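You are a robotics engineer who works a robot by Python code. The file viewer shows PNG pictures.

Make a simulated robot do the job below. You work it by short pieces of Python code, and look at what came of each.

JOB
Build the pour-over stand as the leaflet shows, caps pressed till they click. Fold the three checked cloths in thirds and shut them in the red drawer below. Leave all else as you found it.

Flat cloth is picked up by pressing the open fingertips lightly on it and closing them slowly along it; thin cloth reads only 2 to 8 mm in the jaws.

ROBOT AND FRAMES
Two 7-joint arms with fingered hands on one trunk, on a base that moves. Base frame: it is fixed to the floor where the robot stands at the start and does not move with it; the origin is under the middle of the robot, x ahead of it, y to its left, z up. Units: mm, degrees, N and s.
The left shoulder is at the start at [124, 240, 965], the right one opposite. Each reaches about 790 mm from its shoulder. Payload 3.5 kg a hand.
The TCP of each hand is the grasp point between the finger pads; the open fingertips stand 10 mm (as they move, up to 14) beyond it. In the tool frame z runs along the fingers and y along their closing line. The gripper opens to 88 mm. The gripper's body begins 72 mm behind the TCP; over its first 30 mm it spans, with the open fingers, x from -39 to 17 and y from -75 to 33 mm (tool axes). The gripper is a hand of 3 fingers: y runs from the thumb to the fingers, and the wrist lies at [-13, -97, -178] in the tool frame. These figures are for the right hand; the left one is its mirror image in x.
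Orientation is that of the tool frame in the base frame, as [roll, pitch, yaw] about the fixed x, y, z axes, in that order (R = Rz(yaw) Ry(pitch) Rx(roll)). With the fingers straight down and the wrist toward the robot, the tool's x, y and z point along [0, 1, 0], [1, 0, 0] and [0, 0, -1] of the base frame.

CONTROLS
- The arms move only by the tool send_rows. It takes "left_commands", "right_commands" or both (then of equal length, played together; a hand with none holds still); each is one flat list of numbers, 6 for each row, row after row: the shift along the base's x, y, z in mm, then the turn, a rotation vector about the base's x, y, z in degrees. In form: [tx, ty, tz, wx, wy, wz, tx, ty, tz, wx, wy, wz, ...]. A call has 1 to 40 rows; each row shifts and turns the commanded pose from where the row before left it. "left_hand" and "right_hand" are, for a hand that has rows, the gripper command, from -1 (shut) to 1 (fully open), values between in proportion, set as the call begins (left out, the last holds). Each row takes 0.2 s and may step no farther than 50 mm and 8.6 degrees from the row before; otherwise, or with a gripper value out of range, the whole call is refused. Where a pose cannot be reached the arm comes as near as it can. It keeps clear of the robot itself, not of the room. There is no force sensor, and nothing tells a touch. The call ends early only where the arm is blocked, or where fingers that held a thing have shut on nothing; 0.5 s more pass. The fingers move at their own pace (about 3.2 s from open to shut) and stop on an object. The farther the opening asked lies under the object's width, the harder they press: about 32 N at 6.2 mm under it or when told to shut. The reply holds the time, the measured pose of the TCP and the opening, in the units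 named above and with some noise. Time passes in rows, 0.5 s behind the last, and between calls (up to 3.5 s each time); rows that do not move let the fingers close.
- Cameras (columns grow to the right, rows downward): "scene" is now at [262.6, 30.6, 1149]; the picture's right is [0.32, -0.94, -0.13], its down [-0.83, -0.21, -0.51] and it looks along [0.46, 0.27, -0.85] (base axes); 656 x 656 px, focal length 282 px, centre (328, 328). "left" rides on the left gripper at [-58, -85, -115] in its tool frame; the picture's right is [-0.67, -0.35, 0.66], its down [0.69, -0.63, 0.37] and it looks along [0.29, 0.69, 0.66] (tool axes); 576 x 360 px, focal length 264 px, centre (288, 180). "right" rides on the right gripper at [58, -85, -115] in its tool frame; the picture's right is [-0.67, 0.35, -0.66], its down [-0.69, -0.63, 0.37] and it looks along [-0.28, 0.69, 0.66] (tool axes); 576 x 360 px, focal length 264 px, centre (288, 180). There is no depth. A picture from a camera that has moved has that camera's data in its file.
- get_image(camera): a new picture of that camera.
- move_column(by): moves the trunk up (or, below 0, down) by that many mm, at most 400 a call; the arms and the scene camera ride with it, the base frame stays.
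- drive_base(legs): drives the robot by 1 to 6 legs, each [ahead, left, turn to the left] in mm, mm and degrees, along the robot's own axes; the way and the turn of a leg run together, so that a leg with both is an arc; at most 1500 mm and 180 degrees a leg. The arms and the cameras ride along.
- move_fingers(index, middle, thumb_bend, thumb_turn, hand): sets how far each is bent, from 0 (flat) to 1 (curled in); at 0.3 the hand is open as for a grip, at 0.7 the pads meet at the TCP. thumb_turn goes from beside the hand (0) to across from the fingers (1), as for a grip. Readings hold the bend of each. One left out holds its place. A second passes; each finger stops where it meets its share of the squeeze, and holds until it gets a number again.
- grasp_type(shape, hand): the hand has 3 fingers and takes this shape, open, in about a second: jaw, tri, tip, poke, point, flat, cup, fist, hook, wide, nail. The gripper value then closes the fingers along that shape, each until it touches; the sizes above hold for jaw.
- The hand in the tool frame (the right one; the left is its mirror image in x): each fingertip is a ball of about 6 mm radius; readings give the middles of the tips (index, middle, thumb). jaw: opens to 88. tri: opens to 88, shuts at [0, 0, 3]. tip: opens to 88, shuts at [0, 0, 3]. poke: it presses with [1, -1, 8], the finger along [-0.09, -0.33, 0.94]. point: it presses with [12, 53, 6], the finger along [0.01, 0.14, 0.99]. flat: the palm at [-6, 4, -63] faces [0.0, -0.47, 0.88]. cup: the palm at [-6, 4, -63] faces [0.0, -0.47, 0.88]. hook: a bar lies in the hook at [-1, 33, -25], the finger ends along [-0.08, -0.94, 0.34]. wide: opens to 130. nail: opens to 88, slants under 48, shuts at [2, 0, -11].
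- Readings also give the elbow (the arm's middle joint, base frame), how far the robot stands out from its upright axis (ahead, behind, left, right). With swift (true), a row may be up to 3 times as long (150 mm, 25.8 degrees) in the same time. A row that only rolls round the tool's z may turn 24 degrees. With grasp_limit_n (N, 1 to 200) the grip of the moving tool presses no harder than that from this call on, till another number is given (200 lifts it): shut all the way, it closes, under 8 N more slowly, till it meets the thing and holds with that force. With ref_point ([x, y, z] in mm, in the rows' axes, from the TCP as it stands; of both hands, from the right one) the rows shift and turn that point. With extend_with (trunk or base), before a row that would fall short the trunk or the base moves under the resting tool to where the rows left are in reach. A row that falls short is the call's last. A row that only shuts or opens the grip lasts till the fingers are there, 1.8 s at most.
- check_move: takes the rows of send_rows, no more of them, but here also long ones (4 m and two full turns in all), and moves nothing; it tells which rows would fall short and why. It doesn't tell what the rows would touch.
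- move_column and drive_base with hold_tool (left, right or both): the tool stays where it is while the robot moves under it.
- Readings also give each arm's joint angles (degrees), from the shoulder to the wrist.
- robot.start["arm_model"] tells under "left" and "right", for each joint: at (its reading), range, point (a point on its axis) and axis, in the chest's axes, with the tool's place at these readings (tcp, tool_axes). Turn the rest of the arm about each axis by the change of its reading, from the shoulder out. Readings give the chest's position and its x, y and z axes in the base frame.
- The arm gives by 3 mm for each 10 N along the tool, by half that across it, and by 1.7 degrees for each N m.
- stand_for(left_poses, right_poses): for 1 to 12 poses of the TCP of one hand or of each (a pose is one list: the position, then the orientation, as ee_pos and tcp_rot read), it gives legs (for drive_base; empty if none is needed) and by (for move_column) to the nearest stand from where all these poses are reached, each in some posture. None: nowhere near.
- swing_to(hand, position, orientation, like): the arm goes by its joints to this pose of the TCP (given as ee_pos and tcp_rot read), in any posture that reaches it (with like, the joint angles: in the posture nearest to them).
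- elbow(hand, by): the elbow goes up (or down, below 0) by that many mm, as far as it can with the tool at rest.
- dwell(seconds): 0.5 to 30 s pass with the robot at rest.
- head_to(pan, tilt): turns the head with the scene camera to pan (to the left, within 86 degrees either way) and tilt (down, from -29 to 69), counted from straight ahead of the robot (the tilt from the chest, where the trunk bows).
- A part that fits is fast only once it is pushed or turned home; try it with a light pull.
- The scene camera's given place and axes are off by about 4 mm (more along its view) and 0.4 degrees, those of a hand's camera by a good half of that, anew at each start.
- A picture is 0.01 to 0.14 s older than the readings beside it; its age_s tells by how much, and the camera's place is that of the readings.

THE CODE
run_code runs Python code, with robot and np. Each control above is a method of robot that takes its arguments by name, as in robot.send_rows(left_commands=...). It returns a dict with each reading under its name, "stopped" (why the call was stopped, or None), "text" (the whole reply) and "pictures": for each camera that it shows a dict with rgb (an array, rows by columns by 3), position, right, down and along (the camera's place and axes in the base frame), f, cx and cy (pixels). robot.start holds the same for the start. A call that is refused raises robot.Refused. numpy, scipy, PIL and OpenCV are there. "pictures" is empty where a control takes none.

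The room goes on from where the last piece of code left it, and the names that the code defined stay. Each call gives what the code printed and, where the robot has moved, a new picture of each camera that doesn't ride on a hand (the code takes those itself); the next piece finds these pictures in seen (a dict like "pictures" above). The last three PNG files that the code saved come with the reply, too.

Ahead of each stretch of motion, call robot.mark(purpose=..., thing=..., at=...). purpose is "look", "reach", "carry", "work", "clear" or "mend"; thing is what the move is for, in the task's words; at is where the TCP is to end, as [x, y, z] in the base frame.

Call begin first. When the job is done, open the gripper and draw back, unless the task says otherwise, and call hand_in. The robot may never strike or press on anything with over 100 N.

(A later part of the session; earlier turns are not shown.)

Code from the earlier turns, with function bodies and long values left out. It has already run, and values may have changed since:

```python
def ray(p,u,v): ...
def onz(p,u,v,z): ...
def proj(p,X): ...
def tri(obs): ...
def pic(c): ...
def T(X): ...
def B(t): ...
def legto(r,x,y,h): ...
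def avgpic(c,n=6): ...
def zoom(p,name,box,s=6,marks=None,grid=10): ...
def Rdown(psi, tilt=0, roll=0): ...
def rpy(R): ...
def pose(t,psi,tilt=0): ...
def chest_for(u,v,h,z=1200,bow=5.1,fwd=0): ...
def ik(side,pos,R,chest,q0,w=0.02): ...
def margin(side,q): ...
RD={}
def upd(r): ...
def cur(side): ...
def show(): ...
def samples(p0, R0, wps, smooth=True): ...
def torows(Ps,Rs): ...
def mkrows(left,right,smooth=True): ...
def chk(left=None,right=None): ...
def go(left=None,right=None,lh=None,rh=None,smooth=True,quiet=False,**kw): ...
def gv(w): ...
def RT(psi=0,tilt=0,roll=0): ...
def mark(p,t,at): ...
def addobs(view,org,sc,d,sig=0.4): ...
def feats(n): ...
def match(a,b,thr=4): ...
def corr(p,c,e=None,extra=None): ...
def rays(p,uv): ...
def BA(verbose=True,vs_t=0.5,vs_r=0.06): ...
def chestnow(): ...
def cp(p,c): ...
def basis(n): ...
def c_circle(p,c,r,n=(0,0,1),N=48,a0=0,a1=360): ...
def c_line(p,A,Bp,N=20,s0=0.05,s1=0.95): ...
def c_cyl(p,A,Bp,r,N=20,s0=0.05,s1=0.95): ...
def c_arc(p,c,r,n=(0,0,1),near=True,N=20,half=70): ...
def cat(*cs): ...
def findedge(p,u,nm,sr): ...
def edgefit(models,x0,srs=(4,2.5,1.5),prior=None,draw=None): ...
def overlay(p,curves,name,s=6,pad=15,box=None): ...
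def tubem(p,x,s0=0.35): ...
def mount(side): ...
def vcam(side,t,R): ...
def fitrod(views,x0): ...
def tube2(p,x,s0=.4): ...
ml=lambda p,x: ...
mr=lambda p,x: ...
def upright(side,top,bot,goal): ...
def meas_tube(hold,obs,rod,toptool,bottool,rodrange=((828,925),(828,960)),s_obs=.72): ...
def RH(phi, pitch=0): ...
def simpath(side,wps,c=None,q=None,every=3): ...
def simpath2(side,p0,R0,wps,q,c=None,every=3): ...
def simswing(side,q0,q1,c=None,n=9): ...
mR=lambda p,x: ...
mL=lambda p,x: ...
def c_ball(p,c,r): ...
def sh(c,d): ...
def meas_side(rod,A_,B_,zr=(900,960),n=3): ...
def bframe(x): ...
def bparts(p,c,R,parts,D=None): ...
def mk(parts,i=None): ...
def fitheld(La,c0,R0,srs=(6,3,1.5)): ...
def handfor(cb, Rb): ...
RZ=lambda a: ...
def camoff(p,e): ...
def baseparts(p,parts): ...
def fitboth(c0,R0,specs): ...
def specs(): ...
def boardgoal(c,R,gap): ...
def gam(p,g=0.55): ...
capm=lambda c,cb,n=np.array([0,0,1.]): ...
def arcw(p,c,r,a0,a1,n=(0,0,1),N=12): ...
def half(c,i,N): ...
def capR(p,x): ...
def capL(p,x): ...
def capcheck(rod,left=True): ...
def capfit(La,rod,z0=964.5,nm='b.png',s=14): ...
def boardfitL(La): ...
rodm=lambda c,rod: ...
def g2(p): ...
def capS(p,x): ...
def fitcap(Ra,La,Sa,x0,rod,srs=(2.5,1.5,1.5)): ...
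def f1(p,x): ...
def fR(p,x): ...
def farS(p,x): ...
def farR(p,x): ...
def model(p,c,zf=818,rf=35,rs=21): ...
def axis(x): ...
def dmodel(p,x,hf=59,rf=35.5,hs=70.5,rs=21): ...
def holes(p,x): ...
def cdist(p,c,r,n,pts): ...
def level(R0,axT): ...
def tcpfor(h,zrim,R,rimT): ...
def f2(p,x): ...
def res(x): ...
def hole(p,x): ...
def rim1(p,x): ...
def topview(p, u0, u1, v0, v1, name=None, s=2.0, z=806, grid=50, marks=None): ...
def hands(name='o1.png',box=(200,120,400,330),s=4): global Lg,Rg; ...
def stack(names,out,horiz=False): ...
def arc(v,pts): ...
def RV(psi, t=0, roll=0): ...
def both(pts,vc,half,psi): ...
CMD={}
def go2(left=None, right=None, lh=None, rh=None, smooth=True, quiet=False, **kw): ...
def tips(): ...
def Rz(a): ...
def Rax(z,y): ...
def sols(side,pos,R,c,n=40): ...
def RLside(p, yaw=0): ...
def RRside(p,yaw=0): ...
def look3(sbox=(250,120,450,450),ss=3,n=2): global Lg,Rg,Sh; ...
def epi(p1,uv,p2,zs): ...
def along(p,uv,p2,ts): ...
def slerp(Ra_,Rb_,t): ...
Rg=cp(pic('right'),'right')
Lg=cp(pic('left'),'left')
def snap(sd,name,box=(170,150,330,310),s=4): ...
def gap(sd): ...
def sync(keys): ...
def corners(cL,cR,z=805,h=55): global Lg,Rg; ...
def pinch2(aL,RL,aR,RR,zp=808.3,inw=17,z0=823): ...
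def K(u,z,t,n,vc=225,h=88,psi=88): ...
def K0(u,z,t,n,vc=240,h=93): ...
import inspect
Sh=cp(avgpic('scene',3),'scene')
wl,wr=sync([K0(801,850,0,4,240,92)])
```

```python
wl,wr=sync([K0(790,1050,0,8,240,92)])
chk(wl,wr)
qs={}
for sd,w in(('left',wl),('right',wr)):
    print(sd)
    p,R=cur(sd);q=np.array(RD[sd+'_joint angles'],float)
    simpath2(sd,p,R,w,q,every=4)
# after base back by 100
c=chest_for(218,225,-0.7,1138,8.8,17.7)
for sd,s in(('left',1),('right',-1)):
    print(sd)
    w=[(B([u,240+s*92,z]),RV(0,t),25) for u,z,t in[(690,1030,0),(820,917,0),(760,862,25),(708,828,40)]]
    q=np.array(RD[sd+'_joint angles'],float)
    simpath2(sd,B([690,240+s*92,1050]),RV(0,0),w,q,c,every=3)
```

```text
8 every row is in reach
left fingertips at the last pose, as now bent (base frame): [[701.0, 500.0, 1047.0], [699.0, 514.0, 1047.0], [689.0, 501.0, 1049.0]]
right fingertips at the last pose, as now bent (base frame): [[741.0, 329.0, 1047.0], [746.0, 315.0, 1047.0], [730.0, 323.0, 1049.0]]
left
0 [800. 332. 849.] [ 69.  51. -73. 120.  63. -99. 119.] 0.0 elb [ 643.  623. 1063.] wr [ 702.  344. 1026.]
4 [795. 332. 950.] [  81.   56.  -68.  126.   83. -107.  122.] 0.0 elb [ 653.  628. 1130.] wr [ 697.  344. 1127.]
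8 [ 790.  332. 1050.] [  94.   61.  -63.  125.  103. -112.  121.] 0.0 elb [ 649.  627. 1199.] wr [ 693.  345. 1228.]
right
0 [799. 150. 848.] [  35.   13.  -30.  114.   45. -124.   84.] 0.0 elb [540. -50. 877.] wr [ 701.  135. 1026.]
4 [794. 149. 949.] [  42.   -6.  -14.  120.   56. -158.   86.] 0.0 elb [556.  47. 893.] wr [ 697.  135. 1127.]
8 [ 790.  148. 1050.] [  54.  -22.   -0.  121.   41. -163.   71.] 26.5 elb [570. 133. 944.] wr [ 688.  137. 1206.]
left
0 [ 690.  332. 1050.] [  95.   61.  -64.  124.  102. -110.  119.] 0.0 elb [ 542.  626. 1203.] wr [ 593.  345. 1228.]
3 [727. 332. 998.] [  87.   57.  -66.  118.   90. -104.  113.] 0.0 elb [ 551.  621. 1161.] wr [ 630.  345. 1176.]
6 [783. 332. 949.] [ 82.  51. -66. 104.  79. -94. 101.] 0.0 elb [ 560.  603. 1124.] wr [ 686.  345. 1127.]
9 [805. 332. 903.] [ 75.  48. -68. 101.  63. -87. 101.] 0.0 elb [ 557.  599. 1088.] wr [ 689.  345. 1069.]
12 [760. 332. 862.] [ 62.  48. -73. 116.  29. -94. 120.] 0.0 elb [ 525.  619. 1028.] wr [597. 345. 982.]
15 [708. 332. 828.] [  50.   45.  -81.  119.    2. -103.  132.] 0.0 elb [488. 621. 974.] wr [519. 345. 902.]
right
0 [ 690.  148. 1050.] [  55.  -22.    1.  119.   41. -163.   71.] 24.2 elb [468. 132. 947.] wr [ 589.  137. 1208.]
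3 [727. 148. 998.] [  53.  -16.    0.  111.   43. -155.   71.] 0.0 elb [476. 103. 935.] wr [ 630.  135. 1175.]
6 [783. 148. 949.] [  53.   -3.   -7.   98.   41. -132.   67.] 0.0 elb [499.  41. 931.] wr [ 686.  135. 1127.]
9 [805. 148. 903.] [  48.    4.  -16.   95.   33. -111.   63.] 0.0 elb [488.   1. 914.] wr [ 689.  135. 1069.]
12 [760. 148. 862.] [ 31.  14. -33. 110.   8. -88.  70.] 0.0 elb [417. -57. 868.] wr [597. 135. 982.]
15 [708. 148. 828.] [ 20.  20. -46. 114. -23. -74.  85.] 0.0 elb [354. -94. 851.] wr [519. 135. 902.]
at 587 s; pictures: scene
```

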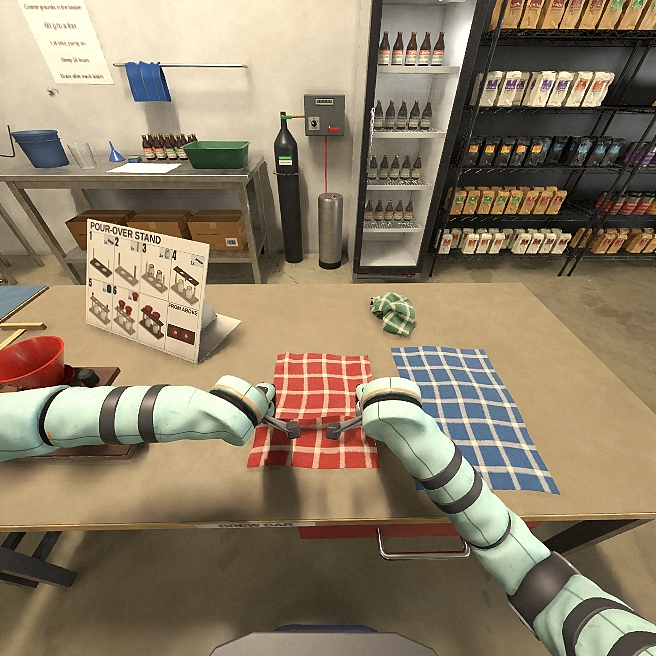

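```python
mark('work','red checked cloth',B([795,332,1060]))
upd(robot.elbow(hand='right',by=140));show()
wl,wr=sync([K0(795,1060,0,9,240,92)])
t=chk(wl,wr)
if 'every row' in t:
    go2(wl,wr,smooth=False);tips()
    look3((200,250,460,520),4)
```

```text
left T [800.5  332.11 848.4 ] rpy [179.6  -0.1 103.5] grip 5.5 q [  69.   51.  -73.  121.   64. -100.  120.] elbow [ 644.  623. 1064.]
right T [798.49 149.61 847.8 ] rpy [179.6  -0.3 103.2] grip 6.2 q [  62.   41.  -64.  117.   63. -108.  116.] elbow [ 634. -144. 1015.]
t 588.4 base [318.35 225.31] 12.4 chest [281.4, 297.9, 1137.7]
9 every row is in reach
left fingertips at the last pose, as now bent (base frame): [[706.0, 500.0, 1058.0], [703.0, 514.0, 1058.0], [693.0, 502.0, 1060.0]]
right fingertips at the last pose, as now bent (base frame): [[746.0, 331.0, 1058.0], [751.0, 316.0, 1058.0], [735.0, 323.0, 1060.0]]
left T [ 794.76  331.7  1059.5 ] rpy [179.6  -0.1 103.5] grip 5.5 q [  96.   61.  -62.  125.  105. -113.  122.] elbow [ 650.  625. 1205.]
right T [ 793.14  149.11 1058.7 ] rpy [179.8  -0.4 103.3] grip 6.2 q [  90.   49.  -54.  121.  107. -126.  127.] elbow [ 668. -142. 1165.]
t 590.7 base [318.35 225.31] 12.4 chest [281.4, 297.8, 1137.1]
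left gap 12.6 [[-3.9, 7.1, 2.8], [10.8, 6.8, 2.4], [-0.7, -5.7, 0.9]]
right gap 13.2 [[6.7, 6.3, 2.4], [-9.0, 8.0, 3.4], [2.0, -6.1, 0.5]]
at 593 s; pictures: scene, o1.png, o2.png
```

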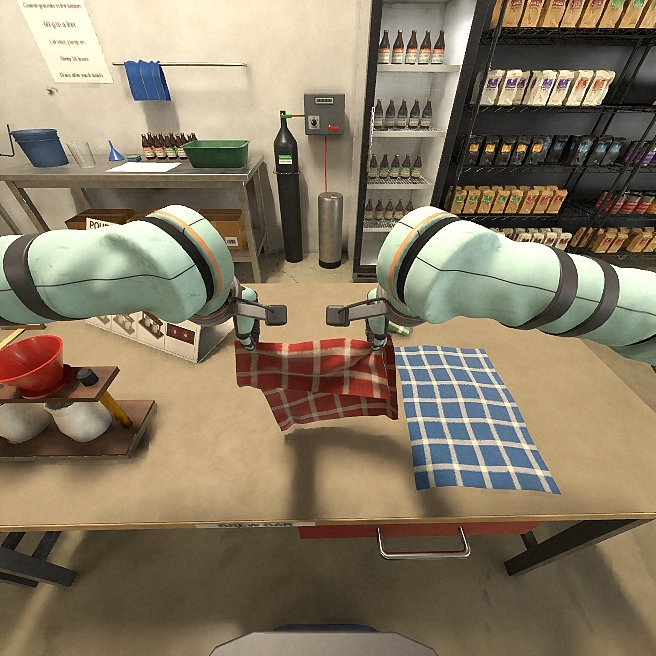

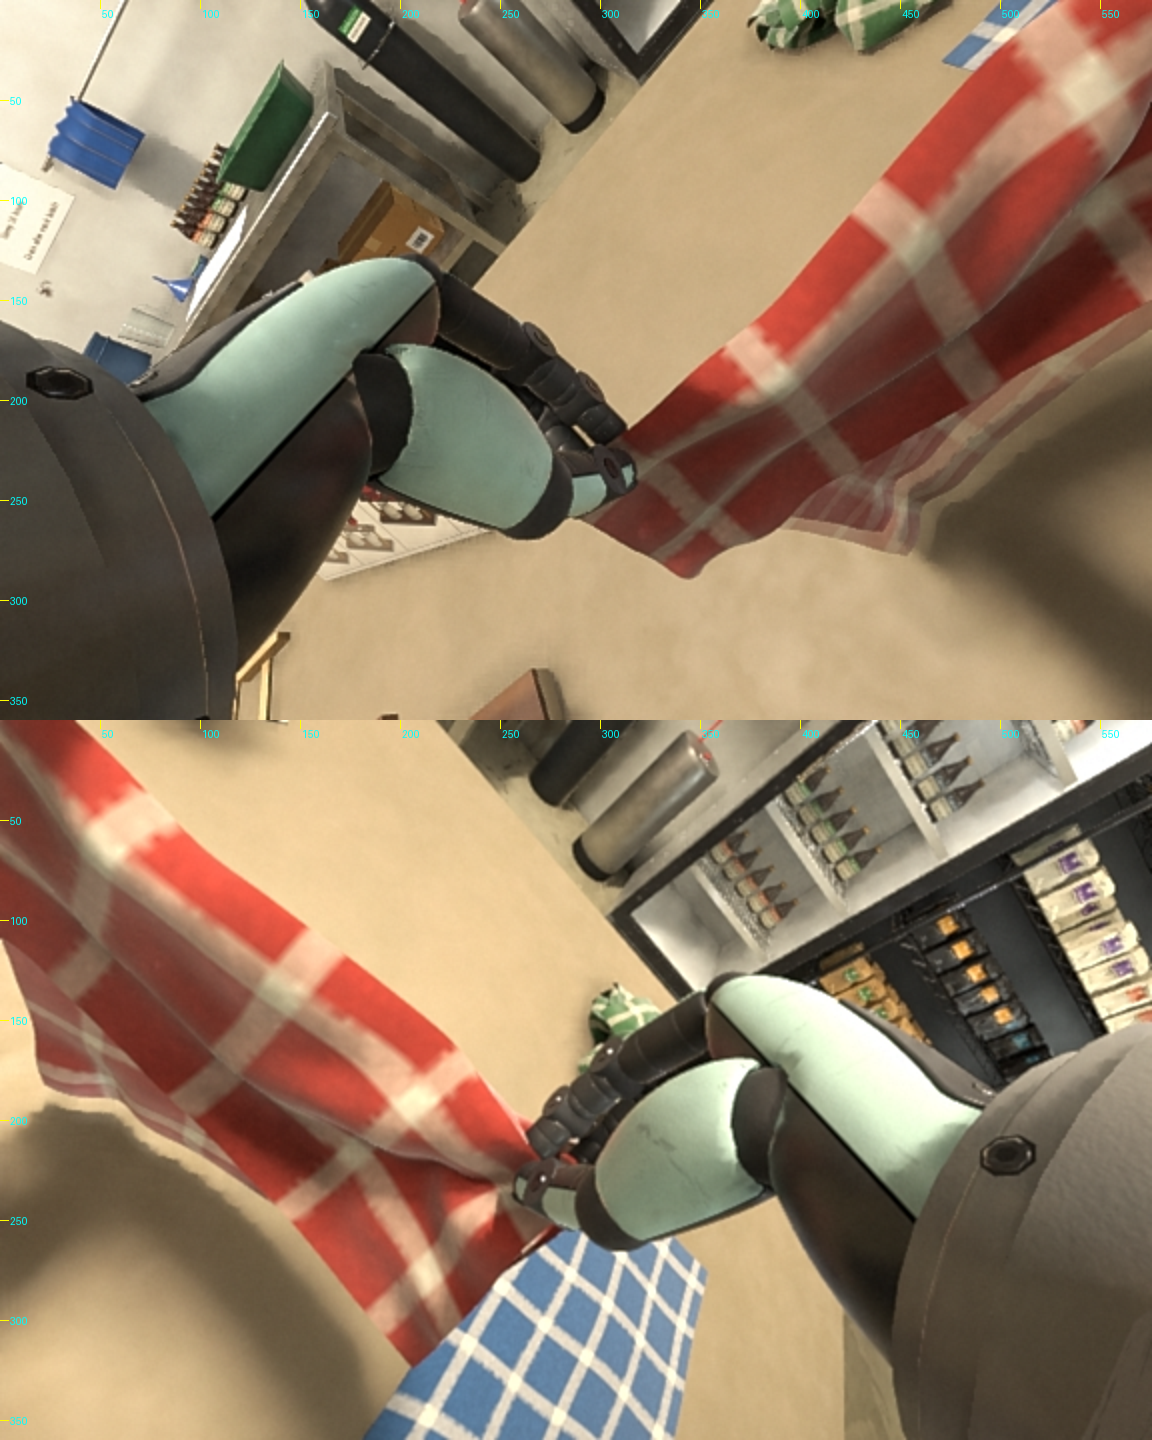

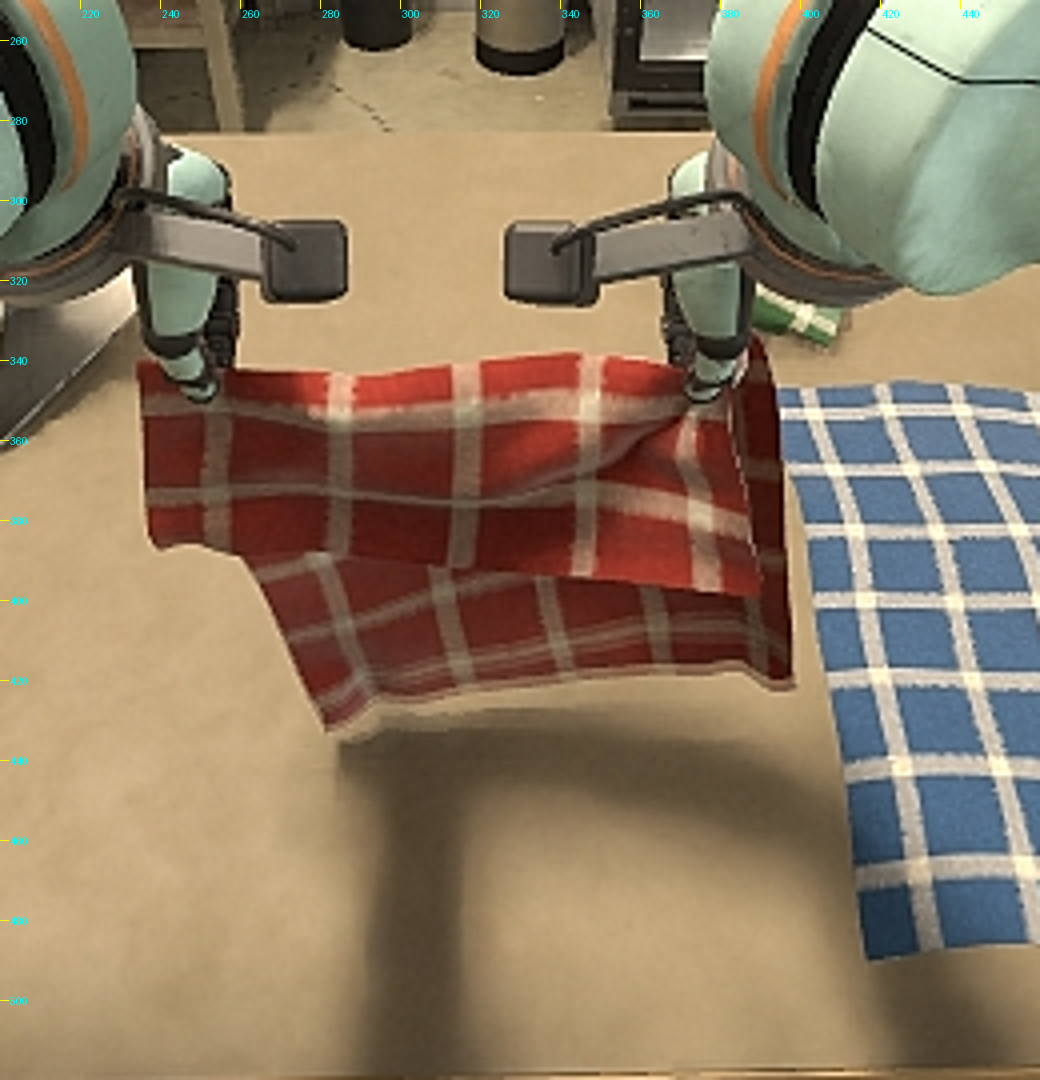

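```python
look3((200,290,440,460),6,n=3)
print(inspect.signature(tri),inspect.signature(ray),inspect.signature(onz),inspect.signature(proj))
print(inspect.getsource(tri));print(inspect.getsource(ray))
```

```text
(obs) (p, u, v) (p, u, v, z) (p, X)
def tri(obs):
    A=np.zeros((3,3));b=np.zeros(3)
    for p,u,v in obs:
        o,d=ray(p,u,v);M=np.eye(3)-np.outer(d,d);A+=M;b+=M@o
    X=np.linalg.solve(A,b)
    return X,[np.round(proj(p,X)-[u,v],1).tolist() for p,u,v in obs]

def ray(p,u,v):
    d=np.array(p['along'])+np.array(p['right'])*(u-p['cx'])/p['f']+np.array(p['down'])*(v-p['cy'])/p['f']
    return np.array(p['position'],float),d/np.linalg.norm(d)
at 593 s; pictures: o1.png, o2.png
```

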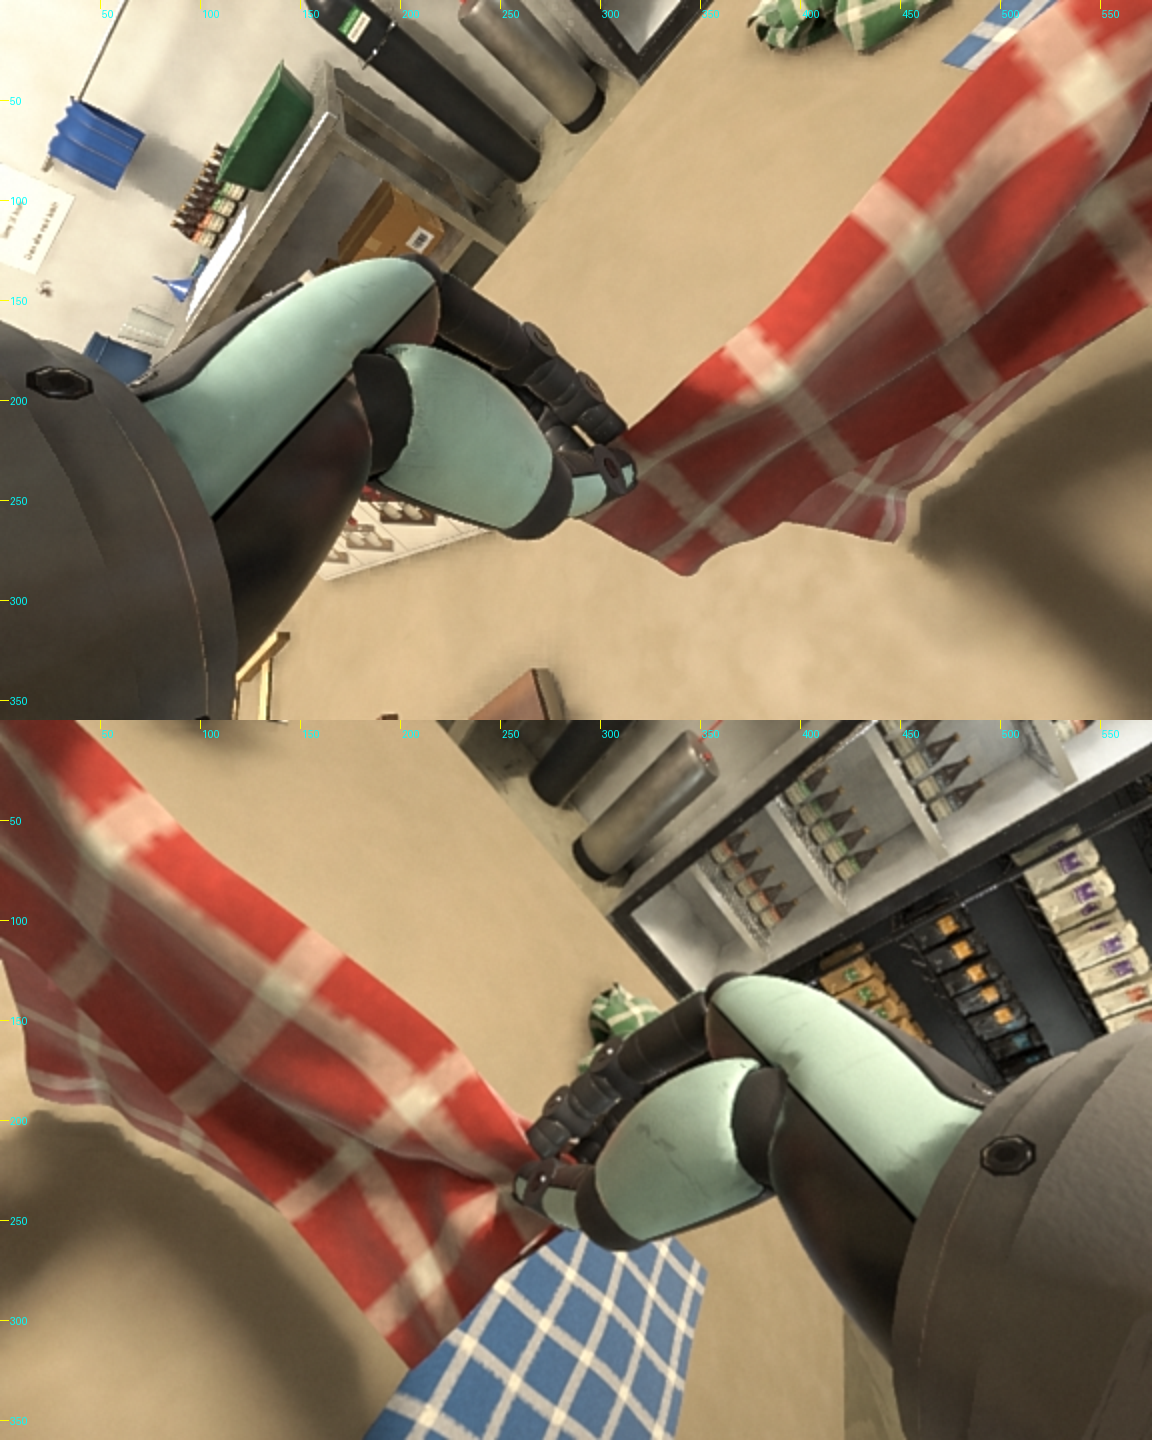

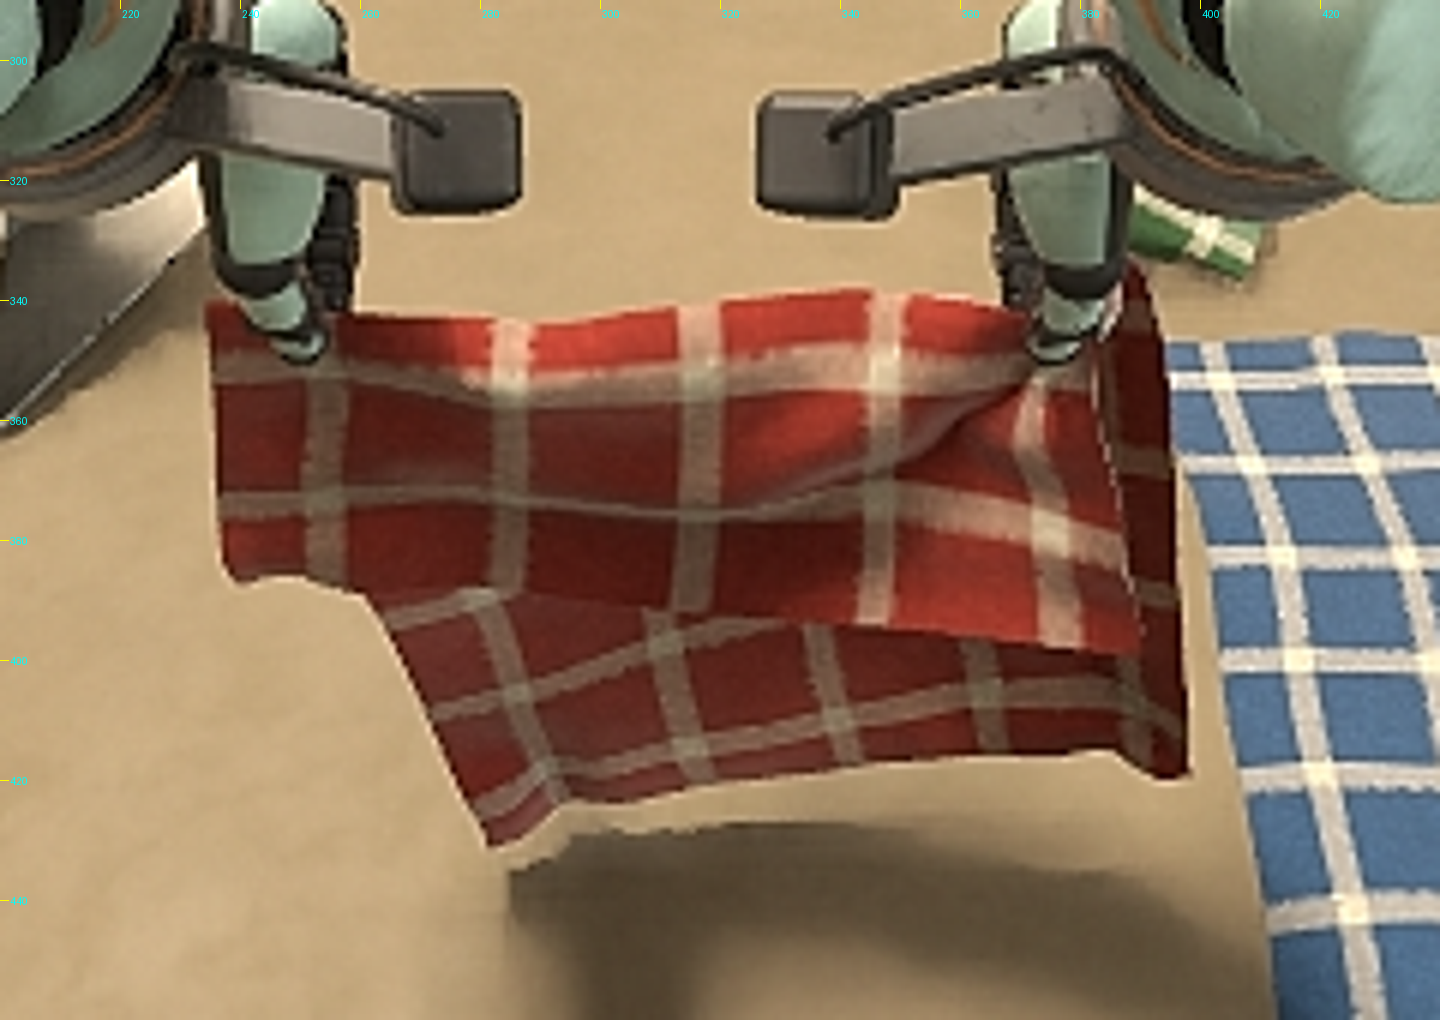

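```python
def onu(p,x,y,u):
    o,d=ray(p,x,y);a=T(o);b=T(o+d*100);dd=b-a;return a+dd*(u-a[0])/dd[0]
for nm,obs in[('longL',[(Sh,281.5,431),(Lg,447,271),(Rg,17,188)]),('shortL',[(Sh,239,387),(Lg,344,288)]),('shortR',[(Sh,390,399),(Rg,206,324)]),('long str1',[(Sh,292,418),(Lg,446,249),(Rg,50,186)])]:
    X,e=tri(obs);print(nm,T(X).round(0),e)
for nm,xy in[('longR',(398,419)),('topR',(389,334)),('topL',(234.5,340.5)),('longmid',(342,417))]:
    print(nm,[onu(Sh,*xy,u).round(0) for u in(795,815,835)])
```

```text
longL [793. 312. 813.] [[0.3, 0.2], [-0.0, -0.1], [-0.5, -0.7]]
shortL [791. 370. 961.] [[-0.8, -0.3], [1.6, -0.5]]
shortR [750. 124. 980.] [[0.2, -0.1], [-0.4, -0.1]]
long str1 [806. 292. 837.] [[-0.5, 0.8], [1.7, -2.1], [-1.1, -1.9]]
longR [array([795.,  82., 850.]), array([815.,  72., 817.]), array([835.,  63., 785.])]
topR [array([ 795.,  132., 1074.]), array([ 815.,  125., 1056.]), array([ 835.,  119., 1038.])]
topL [array([ 795.,  356., 1063.]), array([ 815.,  364., 1044.]), array([ 835.,  373., 1026.])]
longmid [array([795., 192., 859.]), array([815., 190., 827.]), array([835., 187., 795.])]
at 593 s; pictures: none, as the robot has not moved
```

```python
Sh=cp(avgpic('scene',8),'scene');Rg=cp(avgpic('right',4),'right');Lg=cp(avgpic('left',4),'left')
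def gam(p,g=0.6):
    q=dict(p);q['rgb']=255*(np.clip(np.array(p['rgb'],float),0,255)/255)**g;return q
zoom(gam(Sh),'o2.png',(340,320,420,430),12,grid=10)
zoom(gam(Rg,.8),'a.png',(170,170,330,330),5,grid=20);zoom(gam(Lg,.7),'b.png',(250,170,410,330),5,grid=20);stack(['b.png','a.png'],'o1.png',True)
```

```text
at 593 s; pictures: o2.png, o1.png
```

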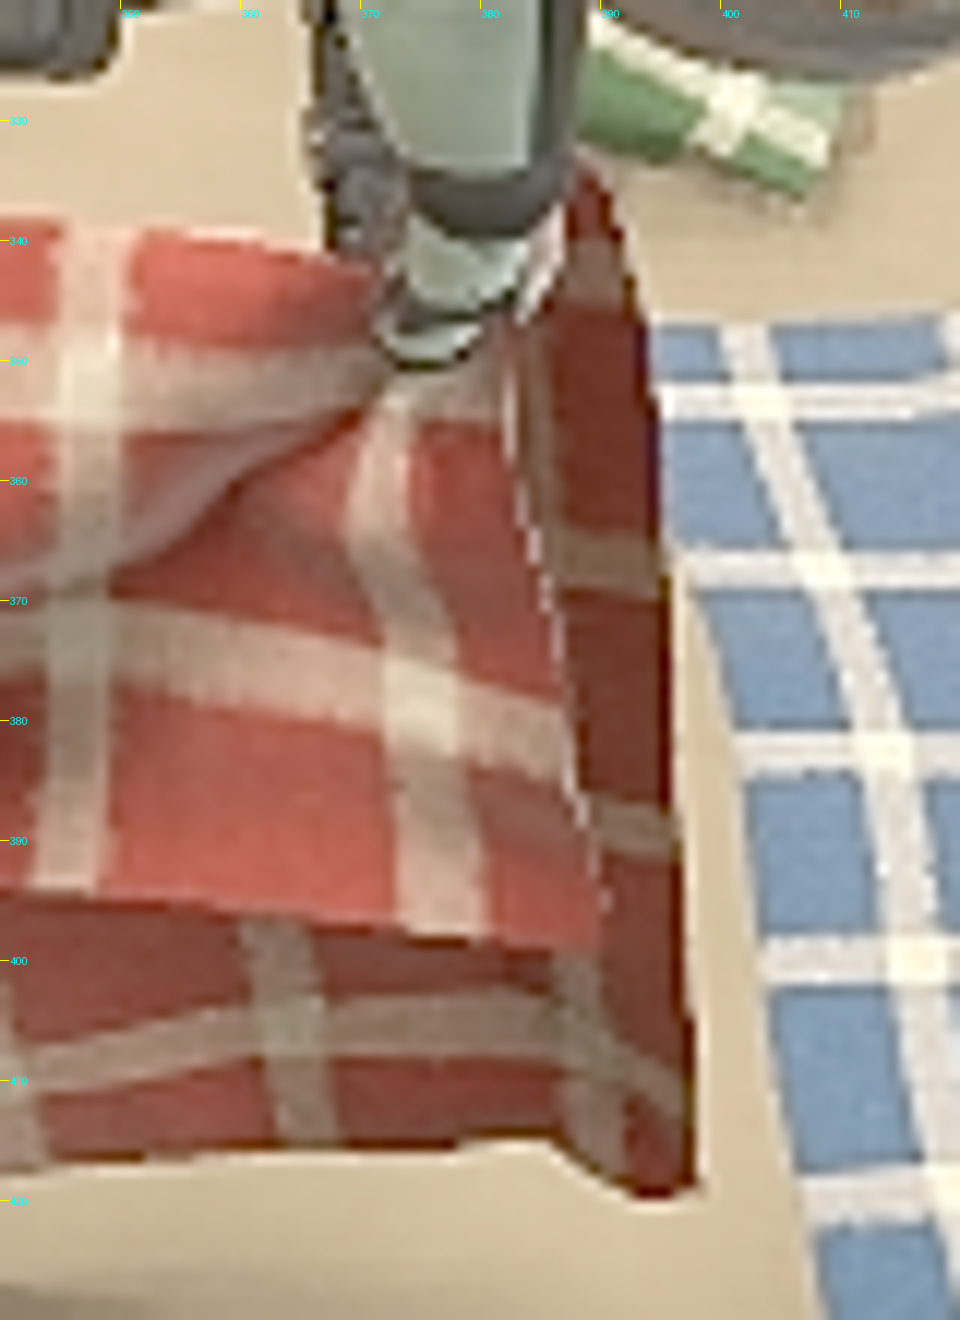

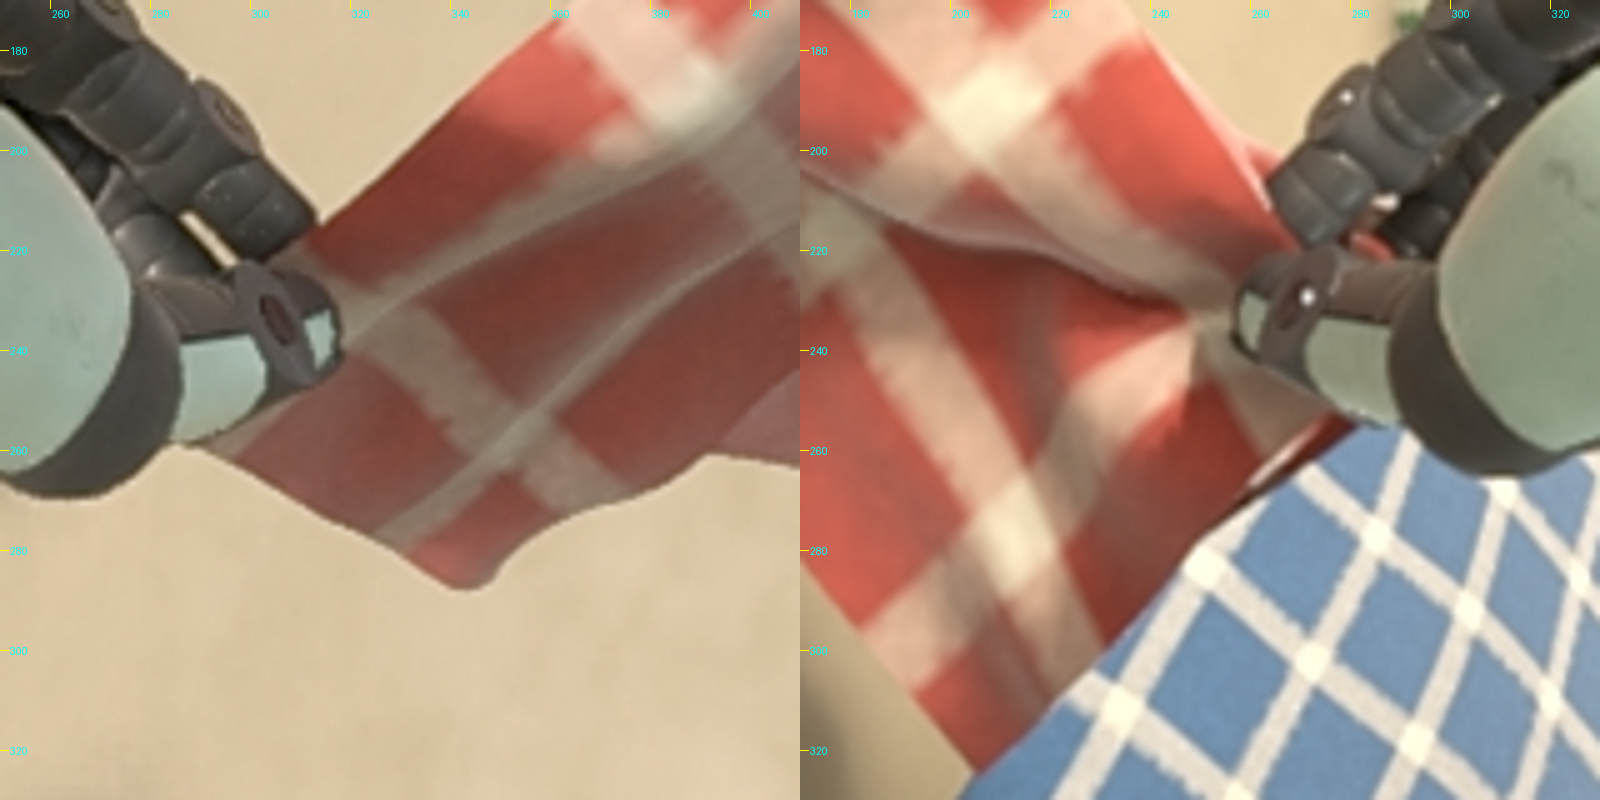

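```python
mark('work','red checked cloth',B([672,332,1062]))
g=B([195,225,0])
upd(robot.drive_base(legs=[legto(RD,g[0],g[1],13.1)]));CMD.clear();show()
wl,wr=sync([([672,332,1064],RV(0,0),[672,150,1039],RV(0,0),3)])
go2(wl,wr,smooth=False);tips()
look3((200,290,440,460),6,n=3)
```

```text
left T [ 667.06  340.16 1058.9 ] rpy [179.6  -0.1 104.5] grip 5.5 q [  96.   61.  -62.  125.  105. -113.  122.] elbow [ 517.  631. 1205.]
right T [ 668.81  157.51 1058.5 ] rpy [179.8  -0.4 104.3] grip 6.2 q [  90.   49.  -54.  121.  107. -126.  127.] elbow [ 548. -136. 1165.]
t 594.6 base [198.66 224.52] 12.9 chest [158.7, 269.4, 1137.2]
left T [ 671.35  332.59 1064.3 ] rpy [179.8  -0.1 103.3] grip 5.8 q [  96.   60.  -62.  123.  105. -113.  120.] elbow [ 521.  625. 1206.]
right T [ 672.01  149.68 1039.3 ] rpy [180.    0.  103.1] grip 6.2 q [  88.   50.  -55.  122.  104. -125.  127.] elbow [ 547. -142. 1153.]
t 596.5 base [198.95 224.45] 12.9 chest [159.5, 269.4, 1137.2]
left gap 13.2 [[-3.6, 7.2, 2.6], [9.9, 7.8, 2.8], [-0.7, -5.7, 0.9]]
right gap 13.2 [[6.7, 6.3, 2.4], [-9.0, 8.0, 3.4], [2.0, -6.1, 0.5]]
at 598 s; pictures: scene, o1.png, o2.png
```

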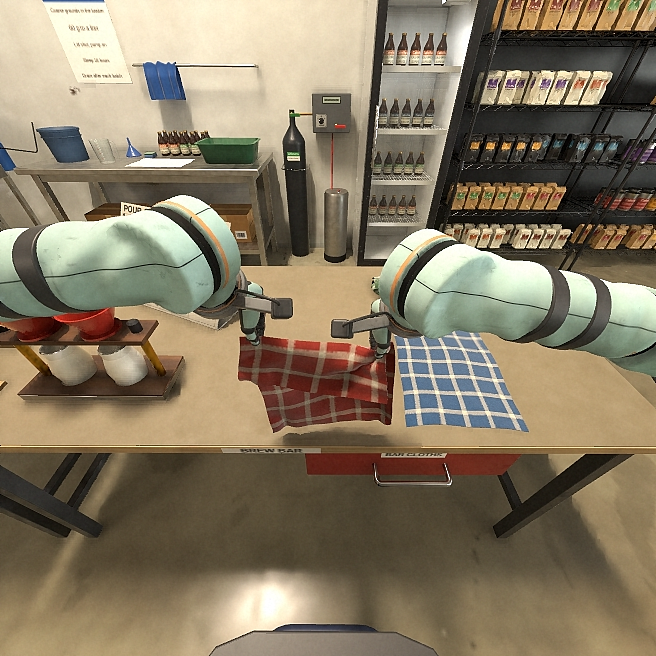

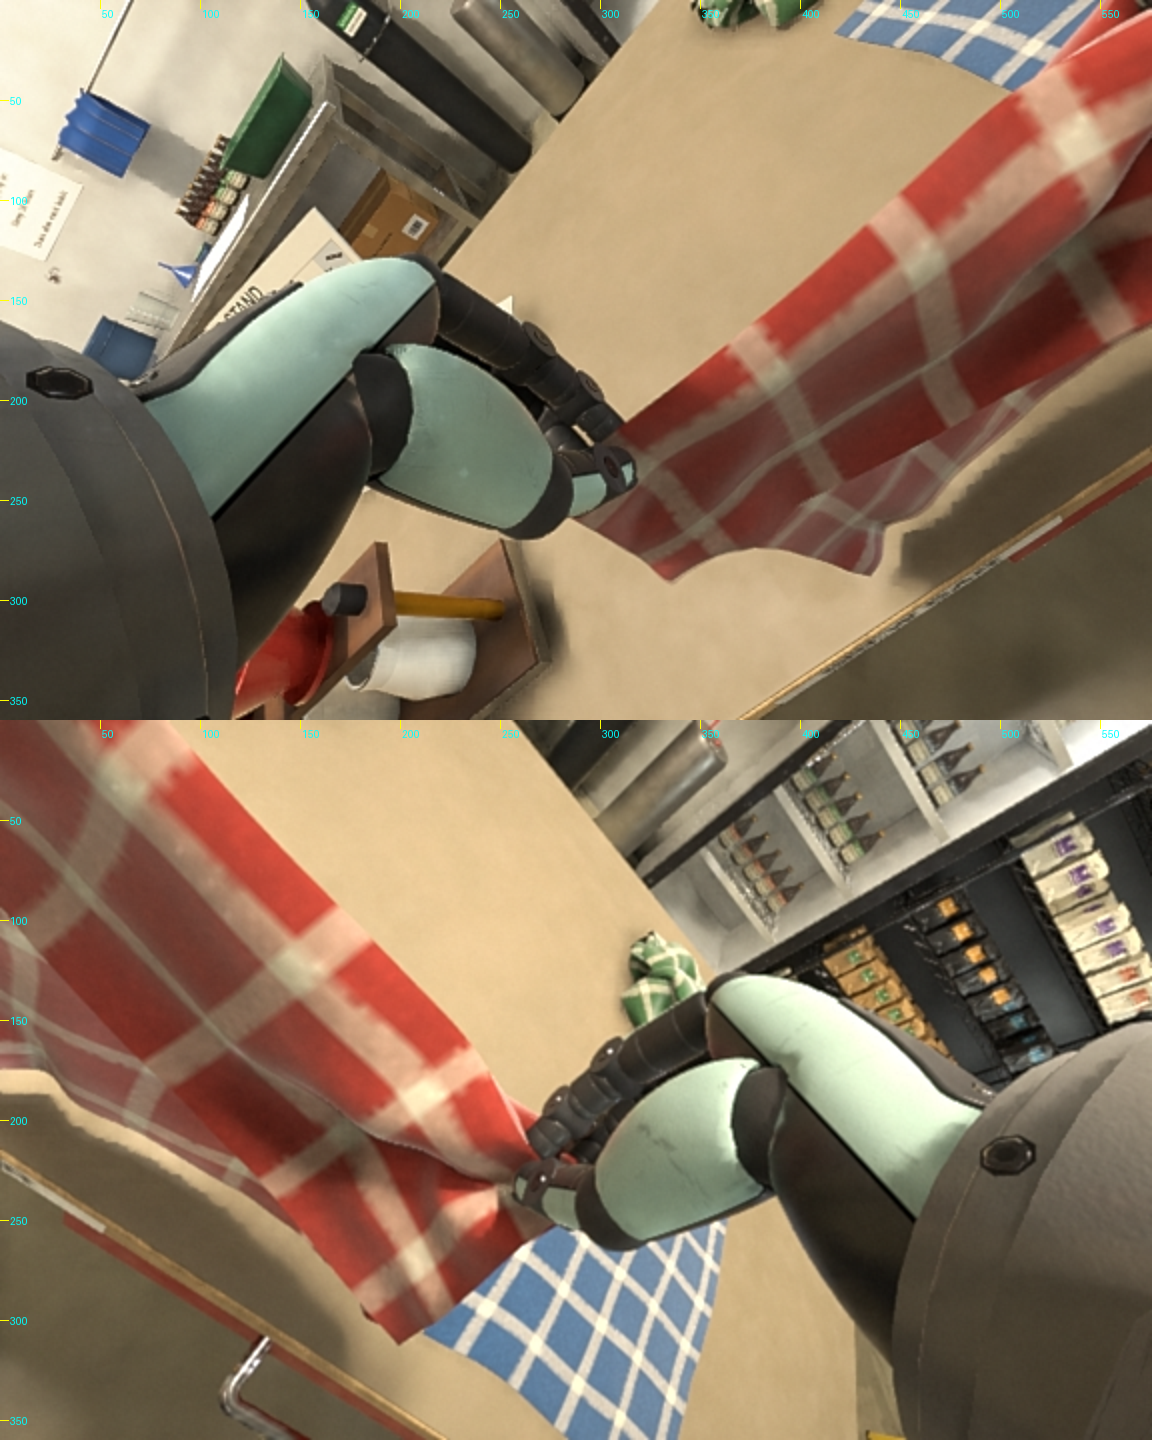

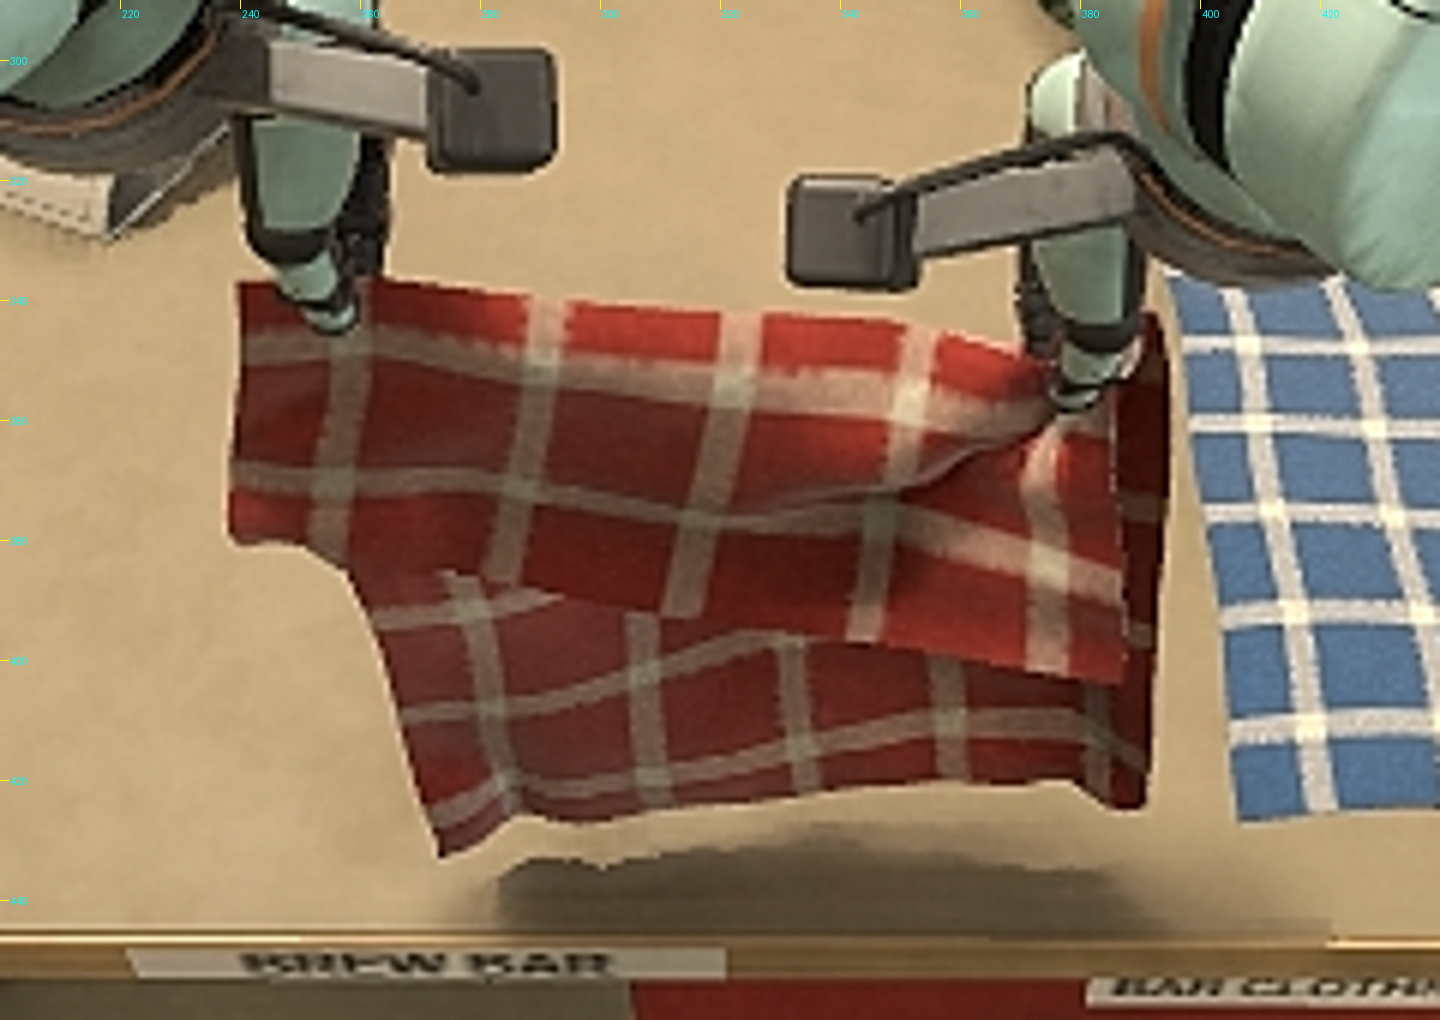

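```python
for nm,obs in[('longL',[(Sh,273.3,432.5),(Lg,436,288)]),('shortL',[(Sh,238.5,380.5),(Lg,335,291)]),('shortR',[(Sh,387.3,403.7),(Rg,200,312)]),('longR',[(Sh,391,424.5),(Rg,181,294)]),('str2',[(Sh,308.5,421),(Lg,467,229),(Rg,67,192)])]:
    X,e=tri(obs);print(nm,T(X).round(0),e)
for nm,xy in[('longR',(391,424.5)),('topR',(392,342)),('longmid',(334,422))]:
    print(nm,[onu(Sh,*xy,u).round(0) for u in(660,675,690,705)])
topview(Sh,600,800,0,450,'o1.png',s=3,z=804,grid=25)
```

```text
longL [661. 337. 815.] [[0.3, -0.0], [-0.3, 0.3]]
shortL [668. 378. 971.] [[-0.5, -0.2], [1.0, -0.3]]
shortR [633. 132. 959.] [[0.1, -0.1], [-0.4, -0.1]]
longR [670. 107. 831.] [[-3.1, 0.8], [5.1, 2.1]]
str2 [685. 268. 827.] [[-0.6, -2.0], [0.1, 4.8], [4.7, 3.3]]
longR [array([660., 106., 851.]), array([675., 100., 825.]), array([690.,  94., 800.]), array([705.,  87., 774.])]
topR [array([ 660.,  137., 1069.]), array([ 675.,  132., 1055.]), array([ 690.,  128., 1041.]), array([ 705.,  123., 1026.])]
longmid [array([660., 216., 858.]), array([675., 215., 833.]), array([690., 215., 808.]), array([705., 214., 783.])]
at 598 s; pictures: o1.png
```

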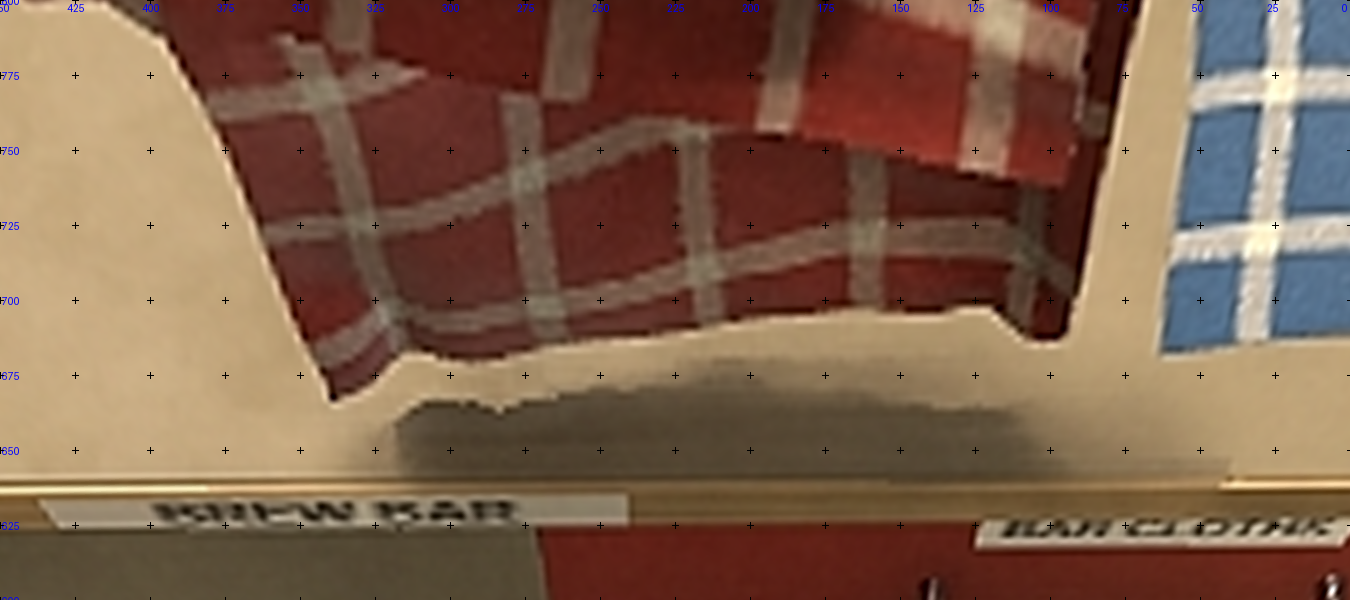

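```python
mark('work','red checked cloth',B([815,332,940]))
def KK(u,zl,zr,t,n,vl=332,vr=150,dr=0): return ([u,vl,zl],RV(0,t),[u+dr,vr,zr],RV(0,t),n)
wl,wr=sync([KK(680,1048,1018,0,2),KK(712,1022,992,4,3),KK(800,940,913,25,9)])
t=chk(wl,wr)
go2(wl,wr,smooth=False);tips()
look3((220,320,440,470),6,n=3)
topview(Sh,620,900,30,450,'o3.png',s=3,z=805,grid=25)
```

```text
14 every row is in reach
left fingertips at the last pose, as now bent (base frame): [[712.0, 502.0, 940.0], [710.0, 516.0, 941.0], [699.0, 502.0, 937.0]]
right fingertips at the last pose, as now bent (base frame): [[750.0, 335.0, 913.0], [755.0, 320.0, 913.0], [739.0, 327.0, 909.0]]
left T [799.09 332.64 940.6 ] rpy [154.9  -0.2 103.3] grip 5.8 q [ 74.  49. -68. 109.  42. -90. 111.] elbow [ 527.  611. 1080.]
right T [799.11 150.5  913.1 ] rpy [155.   -0.1 102.9] grip 6.2 q [ 66.  40. -62. 105.  36. -93. 108.] elbow [ 528. -130. 1031.]
t 601.5 base [198.95 224.45] 12.9 chest [159.8, 269.5, 1136.9]
left gap 12.3 [[-4.0, 5.5, 3.0], [9.9, 6.7, 1.9], [-0.7, -6.2, 0.9]]
right gap 13.2 [[6.7, 6.3, 2.4], [-9.0, 8.0, 3.4], [2.0, -6.1, 0.5]]
at 605 s; pictures: scene, o1.png, o2.png, o3.png
```

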